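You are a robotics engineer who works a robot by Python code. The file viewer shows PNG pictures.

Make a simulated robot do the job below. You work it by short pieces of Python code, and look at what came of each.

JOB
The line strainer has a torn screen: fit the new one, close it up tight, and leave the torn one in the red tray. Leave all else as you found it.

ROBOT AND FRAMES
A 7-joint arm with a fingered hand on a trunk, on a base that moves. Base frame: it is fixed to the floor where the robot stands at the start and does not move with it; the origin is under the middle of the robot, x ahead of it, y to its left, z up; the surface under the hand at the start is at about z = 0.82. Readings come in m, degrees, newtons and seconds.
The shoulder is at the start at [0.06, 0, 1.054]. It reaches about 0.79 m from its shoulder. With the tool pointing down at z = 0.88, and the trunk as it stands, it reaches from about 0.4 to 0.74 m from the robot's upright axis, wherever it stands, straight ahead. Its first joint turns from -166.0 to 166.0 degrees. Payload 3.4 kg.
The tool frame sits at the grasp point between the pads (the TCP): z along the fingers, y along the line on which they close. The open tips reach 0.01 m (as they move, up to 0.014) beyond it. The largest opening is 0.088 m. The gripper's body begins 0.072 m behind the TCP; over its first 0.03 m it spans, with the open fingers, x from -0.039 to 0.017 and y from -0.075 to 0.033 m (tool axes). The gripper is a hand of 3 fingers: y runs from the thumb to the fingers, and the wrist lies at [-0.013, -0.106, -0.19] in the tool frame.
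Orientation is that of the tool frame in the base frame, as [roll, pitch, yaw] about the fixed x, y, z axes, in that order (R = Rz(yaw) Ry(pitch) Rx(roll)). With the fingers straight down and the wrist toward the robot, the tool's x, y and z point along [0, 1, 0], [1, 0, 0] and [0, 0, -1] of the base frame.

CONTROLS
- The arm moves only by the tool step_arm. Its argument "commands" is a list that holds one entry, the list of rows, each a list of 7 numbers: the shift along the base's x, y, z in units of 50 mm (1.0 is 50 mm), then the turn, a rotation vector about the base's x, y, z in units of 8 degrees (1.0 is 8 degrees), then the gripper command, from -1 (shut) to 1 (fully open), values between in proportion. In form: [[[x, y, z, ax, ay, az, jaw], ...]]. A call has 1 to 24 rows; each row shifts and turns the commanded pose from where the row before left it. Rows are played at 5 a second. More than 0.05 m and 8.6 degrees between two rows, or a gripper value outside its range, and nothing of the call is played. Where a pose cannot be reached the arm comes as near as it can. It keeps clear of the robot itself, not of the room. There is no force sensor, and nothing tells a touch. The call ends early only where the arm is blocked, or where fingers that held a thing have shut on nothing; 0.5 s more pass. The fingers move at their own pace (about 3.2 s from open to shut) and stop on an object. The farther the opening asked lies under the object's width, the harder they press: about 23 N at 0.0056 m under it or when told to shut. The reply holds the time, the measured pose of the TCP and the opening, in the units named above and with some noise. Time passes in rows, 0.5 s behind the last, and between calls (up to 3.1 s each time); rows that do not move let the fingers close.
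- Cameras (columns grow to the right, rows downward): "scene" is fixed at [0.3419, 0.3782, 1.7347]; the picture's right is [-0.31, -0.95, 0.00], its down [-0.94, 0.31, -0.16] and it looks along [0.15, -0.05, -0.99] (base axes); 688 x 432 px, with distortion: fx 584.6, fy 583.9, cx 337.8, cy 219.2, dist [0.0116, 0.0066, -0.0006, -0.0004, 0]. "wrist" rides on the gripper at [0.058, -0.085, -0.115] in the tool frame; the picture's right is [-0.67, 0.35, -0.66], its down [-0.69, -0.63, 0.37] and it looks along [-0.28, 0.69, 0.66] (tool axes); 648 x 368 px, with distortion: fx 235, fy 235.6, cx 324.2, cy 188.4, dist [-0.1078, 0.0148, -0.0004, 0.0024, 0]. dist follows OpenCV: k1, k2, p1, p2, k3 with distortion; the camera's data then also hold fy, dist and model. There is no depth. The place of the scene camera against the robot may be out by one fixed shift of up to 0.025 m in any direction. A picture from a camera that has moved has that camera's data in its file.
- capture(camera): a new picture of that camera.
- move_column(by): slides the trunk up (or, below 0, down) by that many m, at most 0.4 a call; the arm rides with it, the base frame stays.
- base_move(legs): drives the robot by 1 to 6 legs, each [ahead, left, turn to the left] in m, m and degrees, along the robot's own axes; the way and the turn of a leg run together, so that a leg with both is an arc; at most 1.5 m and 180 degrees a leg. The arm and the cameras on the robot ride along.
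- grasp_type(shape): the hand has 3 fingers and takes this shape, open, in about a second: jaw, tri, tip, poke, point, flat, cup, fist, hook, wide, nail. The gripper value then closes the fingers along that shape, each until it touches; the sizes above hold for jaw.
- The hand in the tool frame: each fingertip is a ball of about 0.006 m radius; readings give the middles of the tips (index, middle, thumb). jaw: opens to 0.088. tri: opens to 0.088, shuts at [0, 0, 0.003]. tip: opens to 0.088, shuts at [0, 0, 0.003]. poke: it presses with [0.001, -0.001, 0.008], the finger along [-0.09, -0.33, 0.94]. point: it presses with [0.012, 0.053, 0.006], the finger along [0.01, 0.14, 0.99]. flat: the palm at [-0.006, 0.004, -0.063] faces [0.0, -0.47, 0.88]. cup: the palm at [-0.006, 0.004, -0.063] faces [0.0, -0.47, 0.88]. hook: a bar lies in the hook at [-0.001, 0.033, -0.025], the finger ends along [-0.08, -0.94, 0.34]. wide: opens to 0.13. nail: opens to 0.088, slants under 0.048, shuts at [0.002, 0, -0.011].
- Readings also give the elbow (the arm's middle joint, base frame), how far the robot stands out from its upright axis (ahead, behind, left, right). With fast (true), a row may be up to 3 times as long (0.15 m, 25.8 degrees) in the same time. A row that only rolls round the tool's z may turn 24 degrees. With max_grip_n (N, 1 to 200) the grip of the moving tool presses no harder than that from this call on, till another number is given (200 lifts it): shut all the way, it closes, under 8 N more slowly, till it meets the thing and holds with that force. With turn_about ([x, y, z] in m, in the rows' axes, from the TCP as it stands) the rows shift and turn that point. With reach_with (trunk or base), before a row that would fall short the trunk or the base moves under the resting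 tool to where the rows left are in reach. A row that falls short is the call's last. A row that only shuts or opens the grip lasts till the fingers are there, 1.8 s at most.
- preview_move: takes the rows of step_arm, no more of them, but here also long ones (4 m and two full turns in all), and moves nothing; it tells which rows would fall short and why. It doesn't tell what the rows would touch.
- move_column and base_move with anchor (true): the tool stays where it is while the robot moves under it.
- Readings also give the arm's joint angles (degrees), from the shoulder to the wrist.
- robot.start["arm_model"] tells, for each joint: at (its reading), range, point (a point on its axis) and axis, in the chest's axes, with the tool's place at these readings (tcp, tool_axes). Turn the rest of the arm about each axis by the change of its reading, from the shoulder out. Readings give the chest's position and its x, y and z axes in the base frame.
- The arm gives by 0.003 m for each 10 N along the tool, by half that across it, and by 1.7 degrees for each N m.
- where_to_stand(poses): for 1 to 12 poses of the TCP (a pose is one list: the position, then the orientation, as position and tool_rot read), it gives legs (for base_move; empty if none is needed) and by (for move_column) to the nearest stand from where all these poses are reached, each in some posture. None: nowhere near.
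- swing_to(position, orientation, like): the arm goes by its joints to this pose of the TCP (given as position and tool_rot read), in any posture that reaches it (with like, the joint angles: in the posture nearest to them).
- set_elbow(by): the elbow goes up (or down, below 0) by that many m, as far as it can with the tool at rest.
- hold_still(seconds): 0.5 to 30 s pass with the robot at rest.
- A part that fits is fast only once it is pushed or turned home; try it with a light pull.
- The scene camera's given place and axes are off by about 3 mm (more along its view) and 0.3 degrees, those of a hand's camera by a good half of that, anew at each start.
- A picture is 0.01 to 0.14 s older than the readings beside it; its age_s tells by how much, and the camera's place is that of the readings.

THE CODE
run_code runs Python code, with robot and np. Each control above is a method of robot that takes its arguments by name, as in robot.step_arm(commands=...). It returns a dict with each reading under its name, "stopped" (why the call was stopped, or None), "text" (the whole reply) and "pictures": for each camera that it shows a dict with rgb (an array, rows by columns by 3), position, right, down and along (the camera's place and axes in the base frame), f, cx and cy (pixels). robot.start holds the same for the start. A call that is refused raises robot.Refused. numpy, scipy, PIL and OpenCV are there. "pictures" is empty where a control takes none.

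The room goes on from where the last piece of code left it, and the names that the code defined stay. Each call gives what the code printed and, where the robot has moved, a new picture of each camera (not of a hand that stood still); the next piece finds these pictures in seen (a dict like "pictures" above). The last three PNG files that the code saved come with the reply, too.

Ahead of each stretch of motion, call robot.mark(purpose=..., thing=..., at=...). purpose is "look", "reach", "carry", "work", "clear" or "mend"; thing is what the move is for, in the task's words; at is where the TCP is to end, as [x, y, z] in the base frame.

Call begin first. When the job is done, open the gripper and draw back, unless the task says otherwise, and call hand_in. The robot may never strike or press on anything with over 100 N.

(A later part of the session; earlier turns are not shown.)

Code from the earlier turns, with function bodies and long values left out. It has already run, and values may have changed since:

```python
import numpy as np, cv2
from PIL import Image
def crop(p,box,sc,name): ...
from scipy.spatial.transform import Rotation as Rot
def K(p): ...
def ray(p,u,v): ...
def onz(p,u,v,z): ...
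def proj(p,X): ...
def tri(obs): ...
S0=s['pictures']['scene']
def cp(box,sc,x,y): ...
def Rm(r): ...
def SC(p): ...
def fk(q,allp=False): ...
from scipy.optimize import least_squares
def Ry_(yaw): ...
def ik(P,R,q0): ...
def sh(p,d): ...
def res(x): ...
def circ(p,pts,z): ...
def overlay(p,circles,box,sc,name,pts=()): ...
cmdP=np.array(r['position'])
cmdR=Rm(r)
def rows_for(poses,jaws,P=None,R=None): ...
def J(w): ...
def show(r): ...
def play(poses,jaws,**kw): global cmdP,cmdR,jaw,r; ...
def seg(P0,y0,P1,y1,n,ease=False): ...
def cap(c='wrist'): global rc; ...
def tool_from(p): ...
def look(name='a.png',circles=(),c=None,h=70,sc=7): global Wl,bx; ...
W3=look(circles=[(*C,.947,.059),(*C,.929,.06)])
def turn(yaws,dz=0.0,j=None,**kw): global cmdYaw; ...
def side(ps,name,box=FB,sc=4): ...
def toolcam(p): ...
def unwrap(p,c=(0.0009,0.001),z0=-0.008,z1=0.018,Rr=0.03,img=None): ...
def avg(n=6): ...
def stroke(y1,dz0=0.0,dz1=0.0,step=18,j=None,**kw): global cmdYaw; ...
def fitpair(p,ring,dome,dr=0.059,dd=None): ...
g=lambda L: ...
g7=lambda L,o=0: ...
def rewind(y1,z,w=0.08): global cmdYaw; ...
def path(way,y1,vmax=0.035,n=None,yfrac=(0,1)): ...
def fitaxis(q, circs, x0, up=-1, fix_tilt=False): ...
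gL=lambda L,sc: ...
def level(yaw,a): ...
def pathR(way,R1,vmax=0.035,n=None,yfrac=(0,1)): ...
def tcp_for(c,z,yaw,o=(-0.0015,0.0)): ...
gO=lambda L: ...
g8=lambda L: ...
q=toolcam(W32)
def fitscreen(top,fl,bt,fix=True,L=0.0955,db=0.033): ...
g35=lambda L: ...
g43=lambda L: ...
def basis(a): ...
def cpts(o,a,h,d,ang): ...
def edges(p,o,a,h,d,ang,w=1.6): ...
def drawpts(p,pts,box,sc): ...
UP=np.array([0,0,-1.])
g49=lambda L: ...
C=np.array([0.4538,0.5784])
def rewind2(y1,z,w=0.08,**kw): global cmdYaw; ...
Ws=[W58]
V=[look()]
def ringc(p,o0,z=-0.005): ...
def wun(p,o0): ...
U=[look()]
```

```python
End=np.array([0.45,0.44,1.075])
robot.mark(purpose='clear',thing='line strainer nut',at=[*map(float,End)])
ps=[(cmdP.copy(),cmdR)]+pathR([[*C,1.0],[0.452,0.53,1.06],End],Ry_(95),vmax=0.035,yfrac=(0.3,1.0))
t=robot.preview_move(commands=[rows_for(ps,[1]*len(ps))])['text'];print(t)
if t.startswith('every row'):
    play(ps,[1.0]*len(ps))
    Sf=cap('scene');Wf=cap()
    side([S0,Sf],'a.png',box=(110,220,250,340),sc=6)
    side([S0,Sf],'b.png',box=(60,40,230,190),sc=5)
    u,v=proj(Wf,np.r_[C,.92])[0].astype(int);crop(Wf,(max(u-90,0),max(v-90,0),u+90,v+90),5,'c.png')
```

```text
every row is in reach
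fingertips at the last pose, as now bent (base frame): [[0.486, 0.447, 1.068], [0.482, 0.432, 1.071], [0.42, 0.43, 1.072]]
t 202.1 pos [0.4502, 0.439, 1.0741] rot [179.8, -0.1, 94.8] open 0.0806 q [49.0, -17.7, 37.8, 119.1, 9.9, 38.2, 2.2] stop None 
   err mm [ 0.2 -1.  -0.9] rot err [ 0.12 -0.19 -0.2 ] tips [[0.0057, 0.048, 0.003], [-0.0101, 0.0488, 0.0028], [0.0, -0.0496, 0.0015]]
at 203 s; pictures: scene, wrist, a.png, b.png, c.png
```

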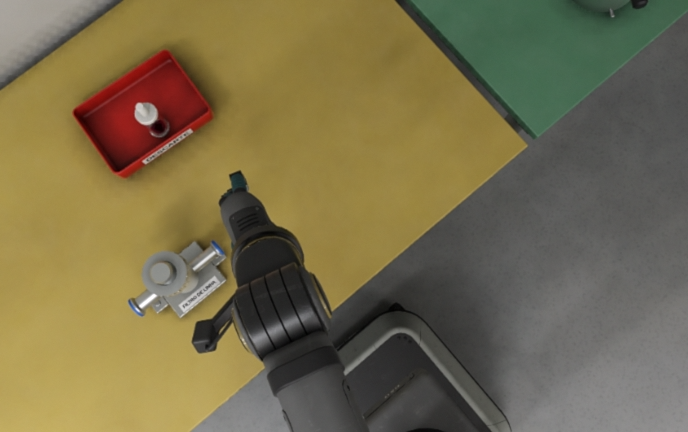

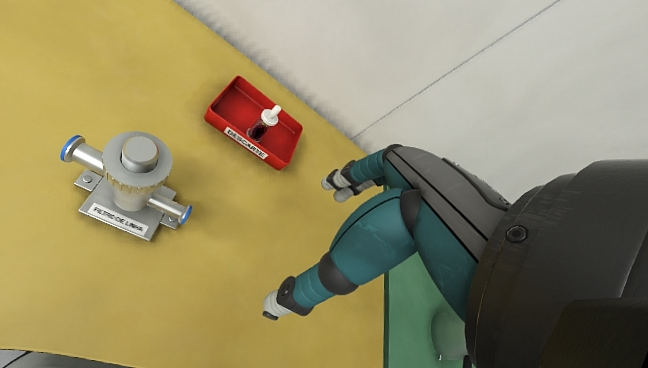

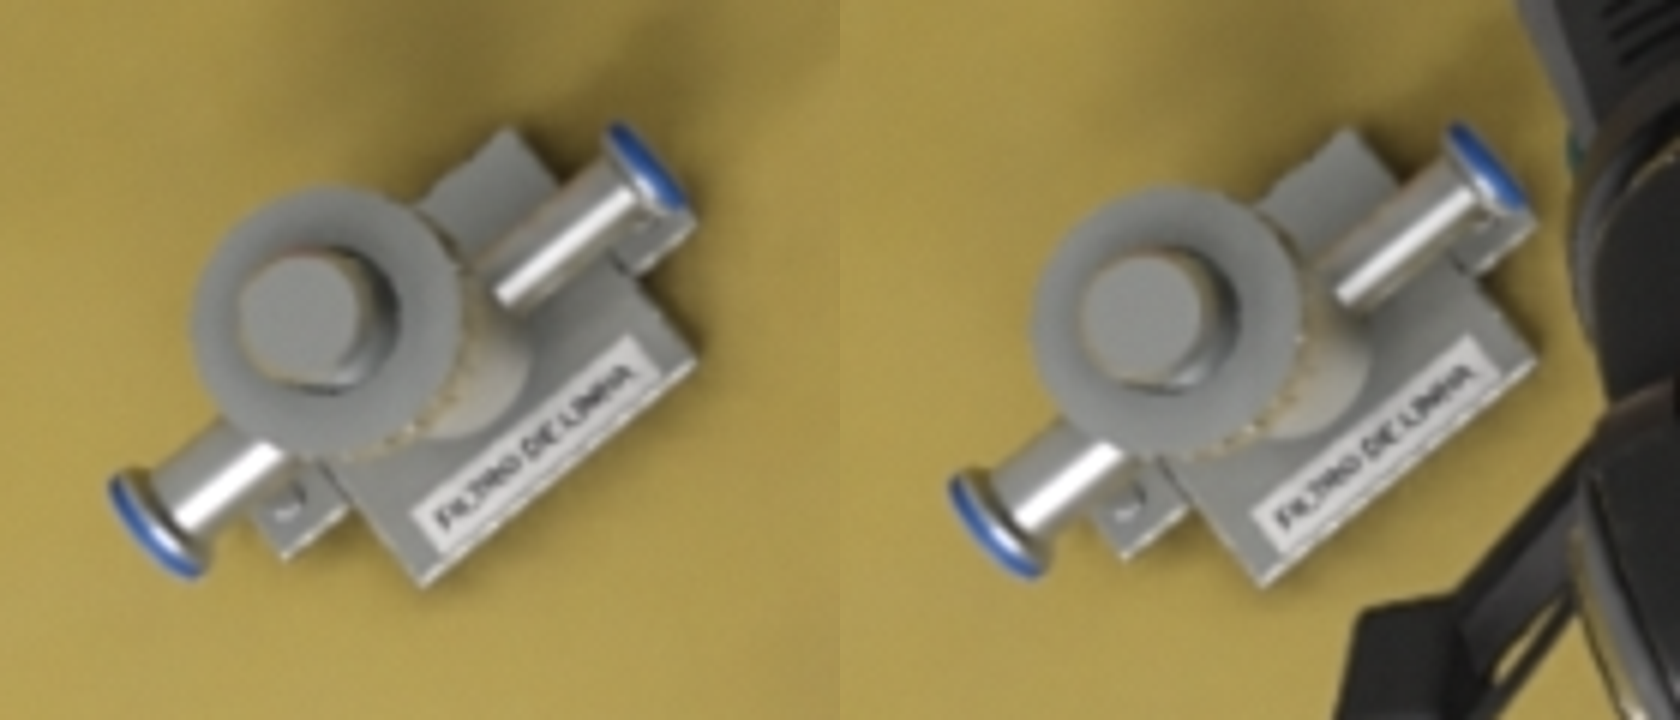

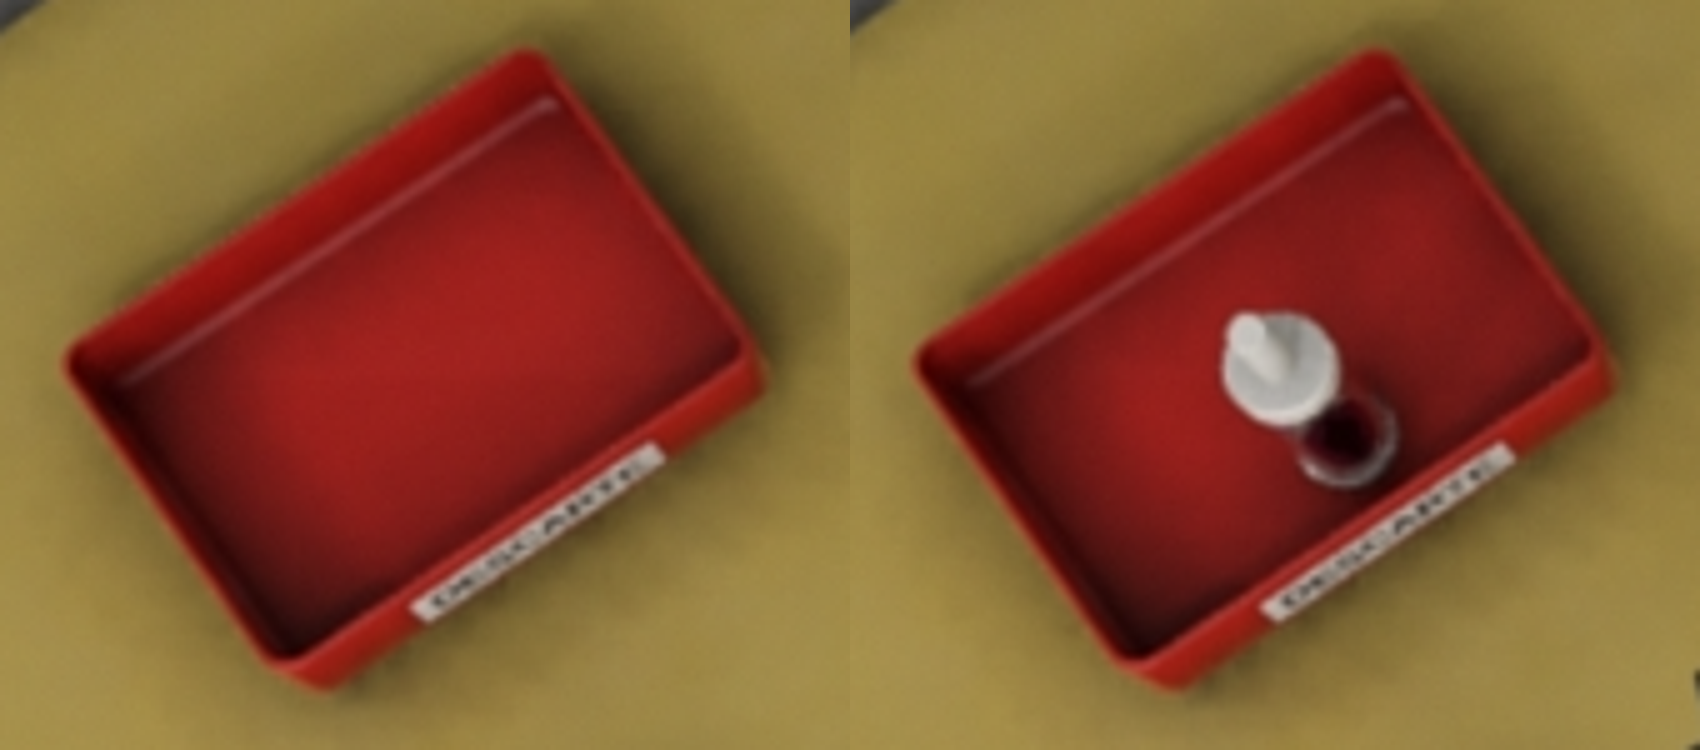

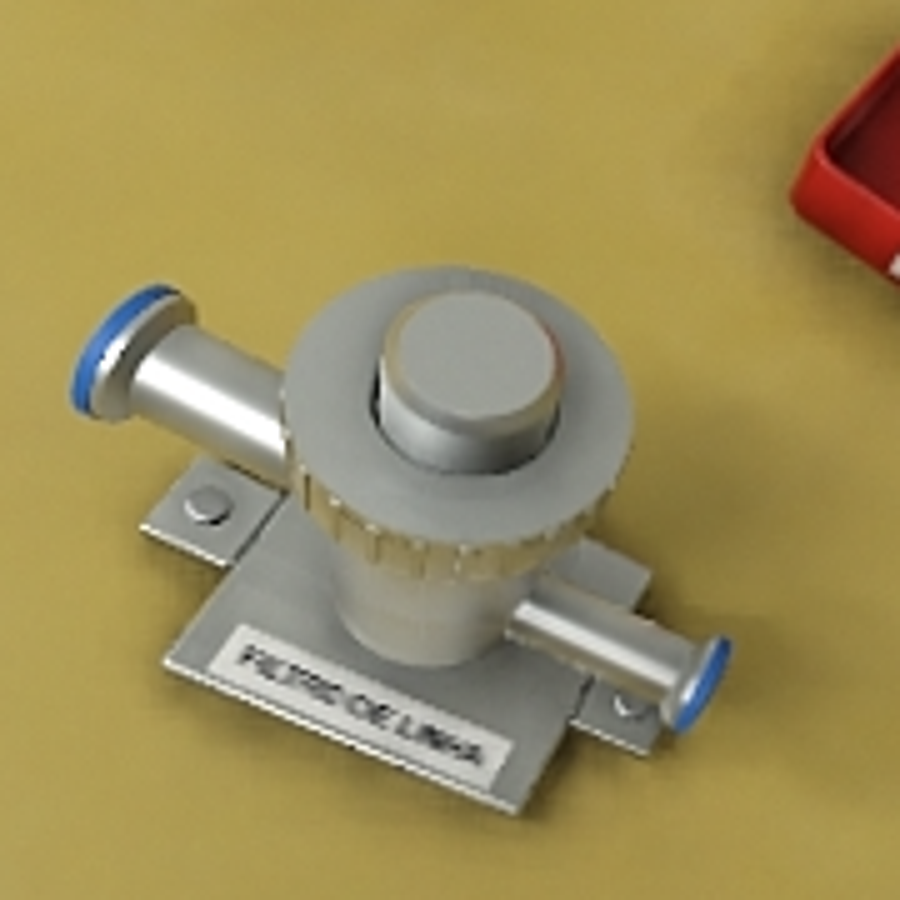

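Request:
hand_in()

```text
Handed in.
```

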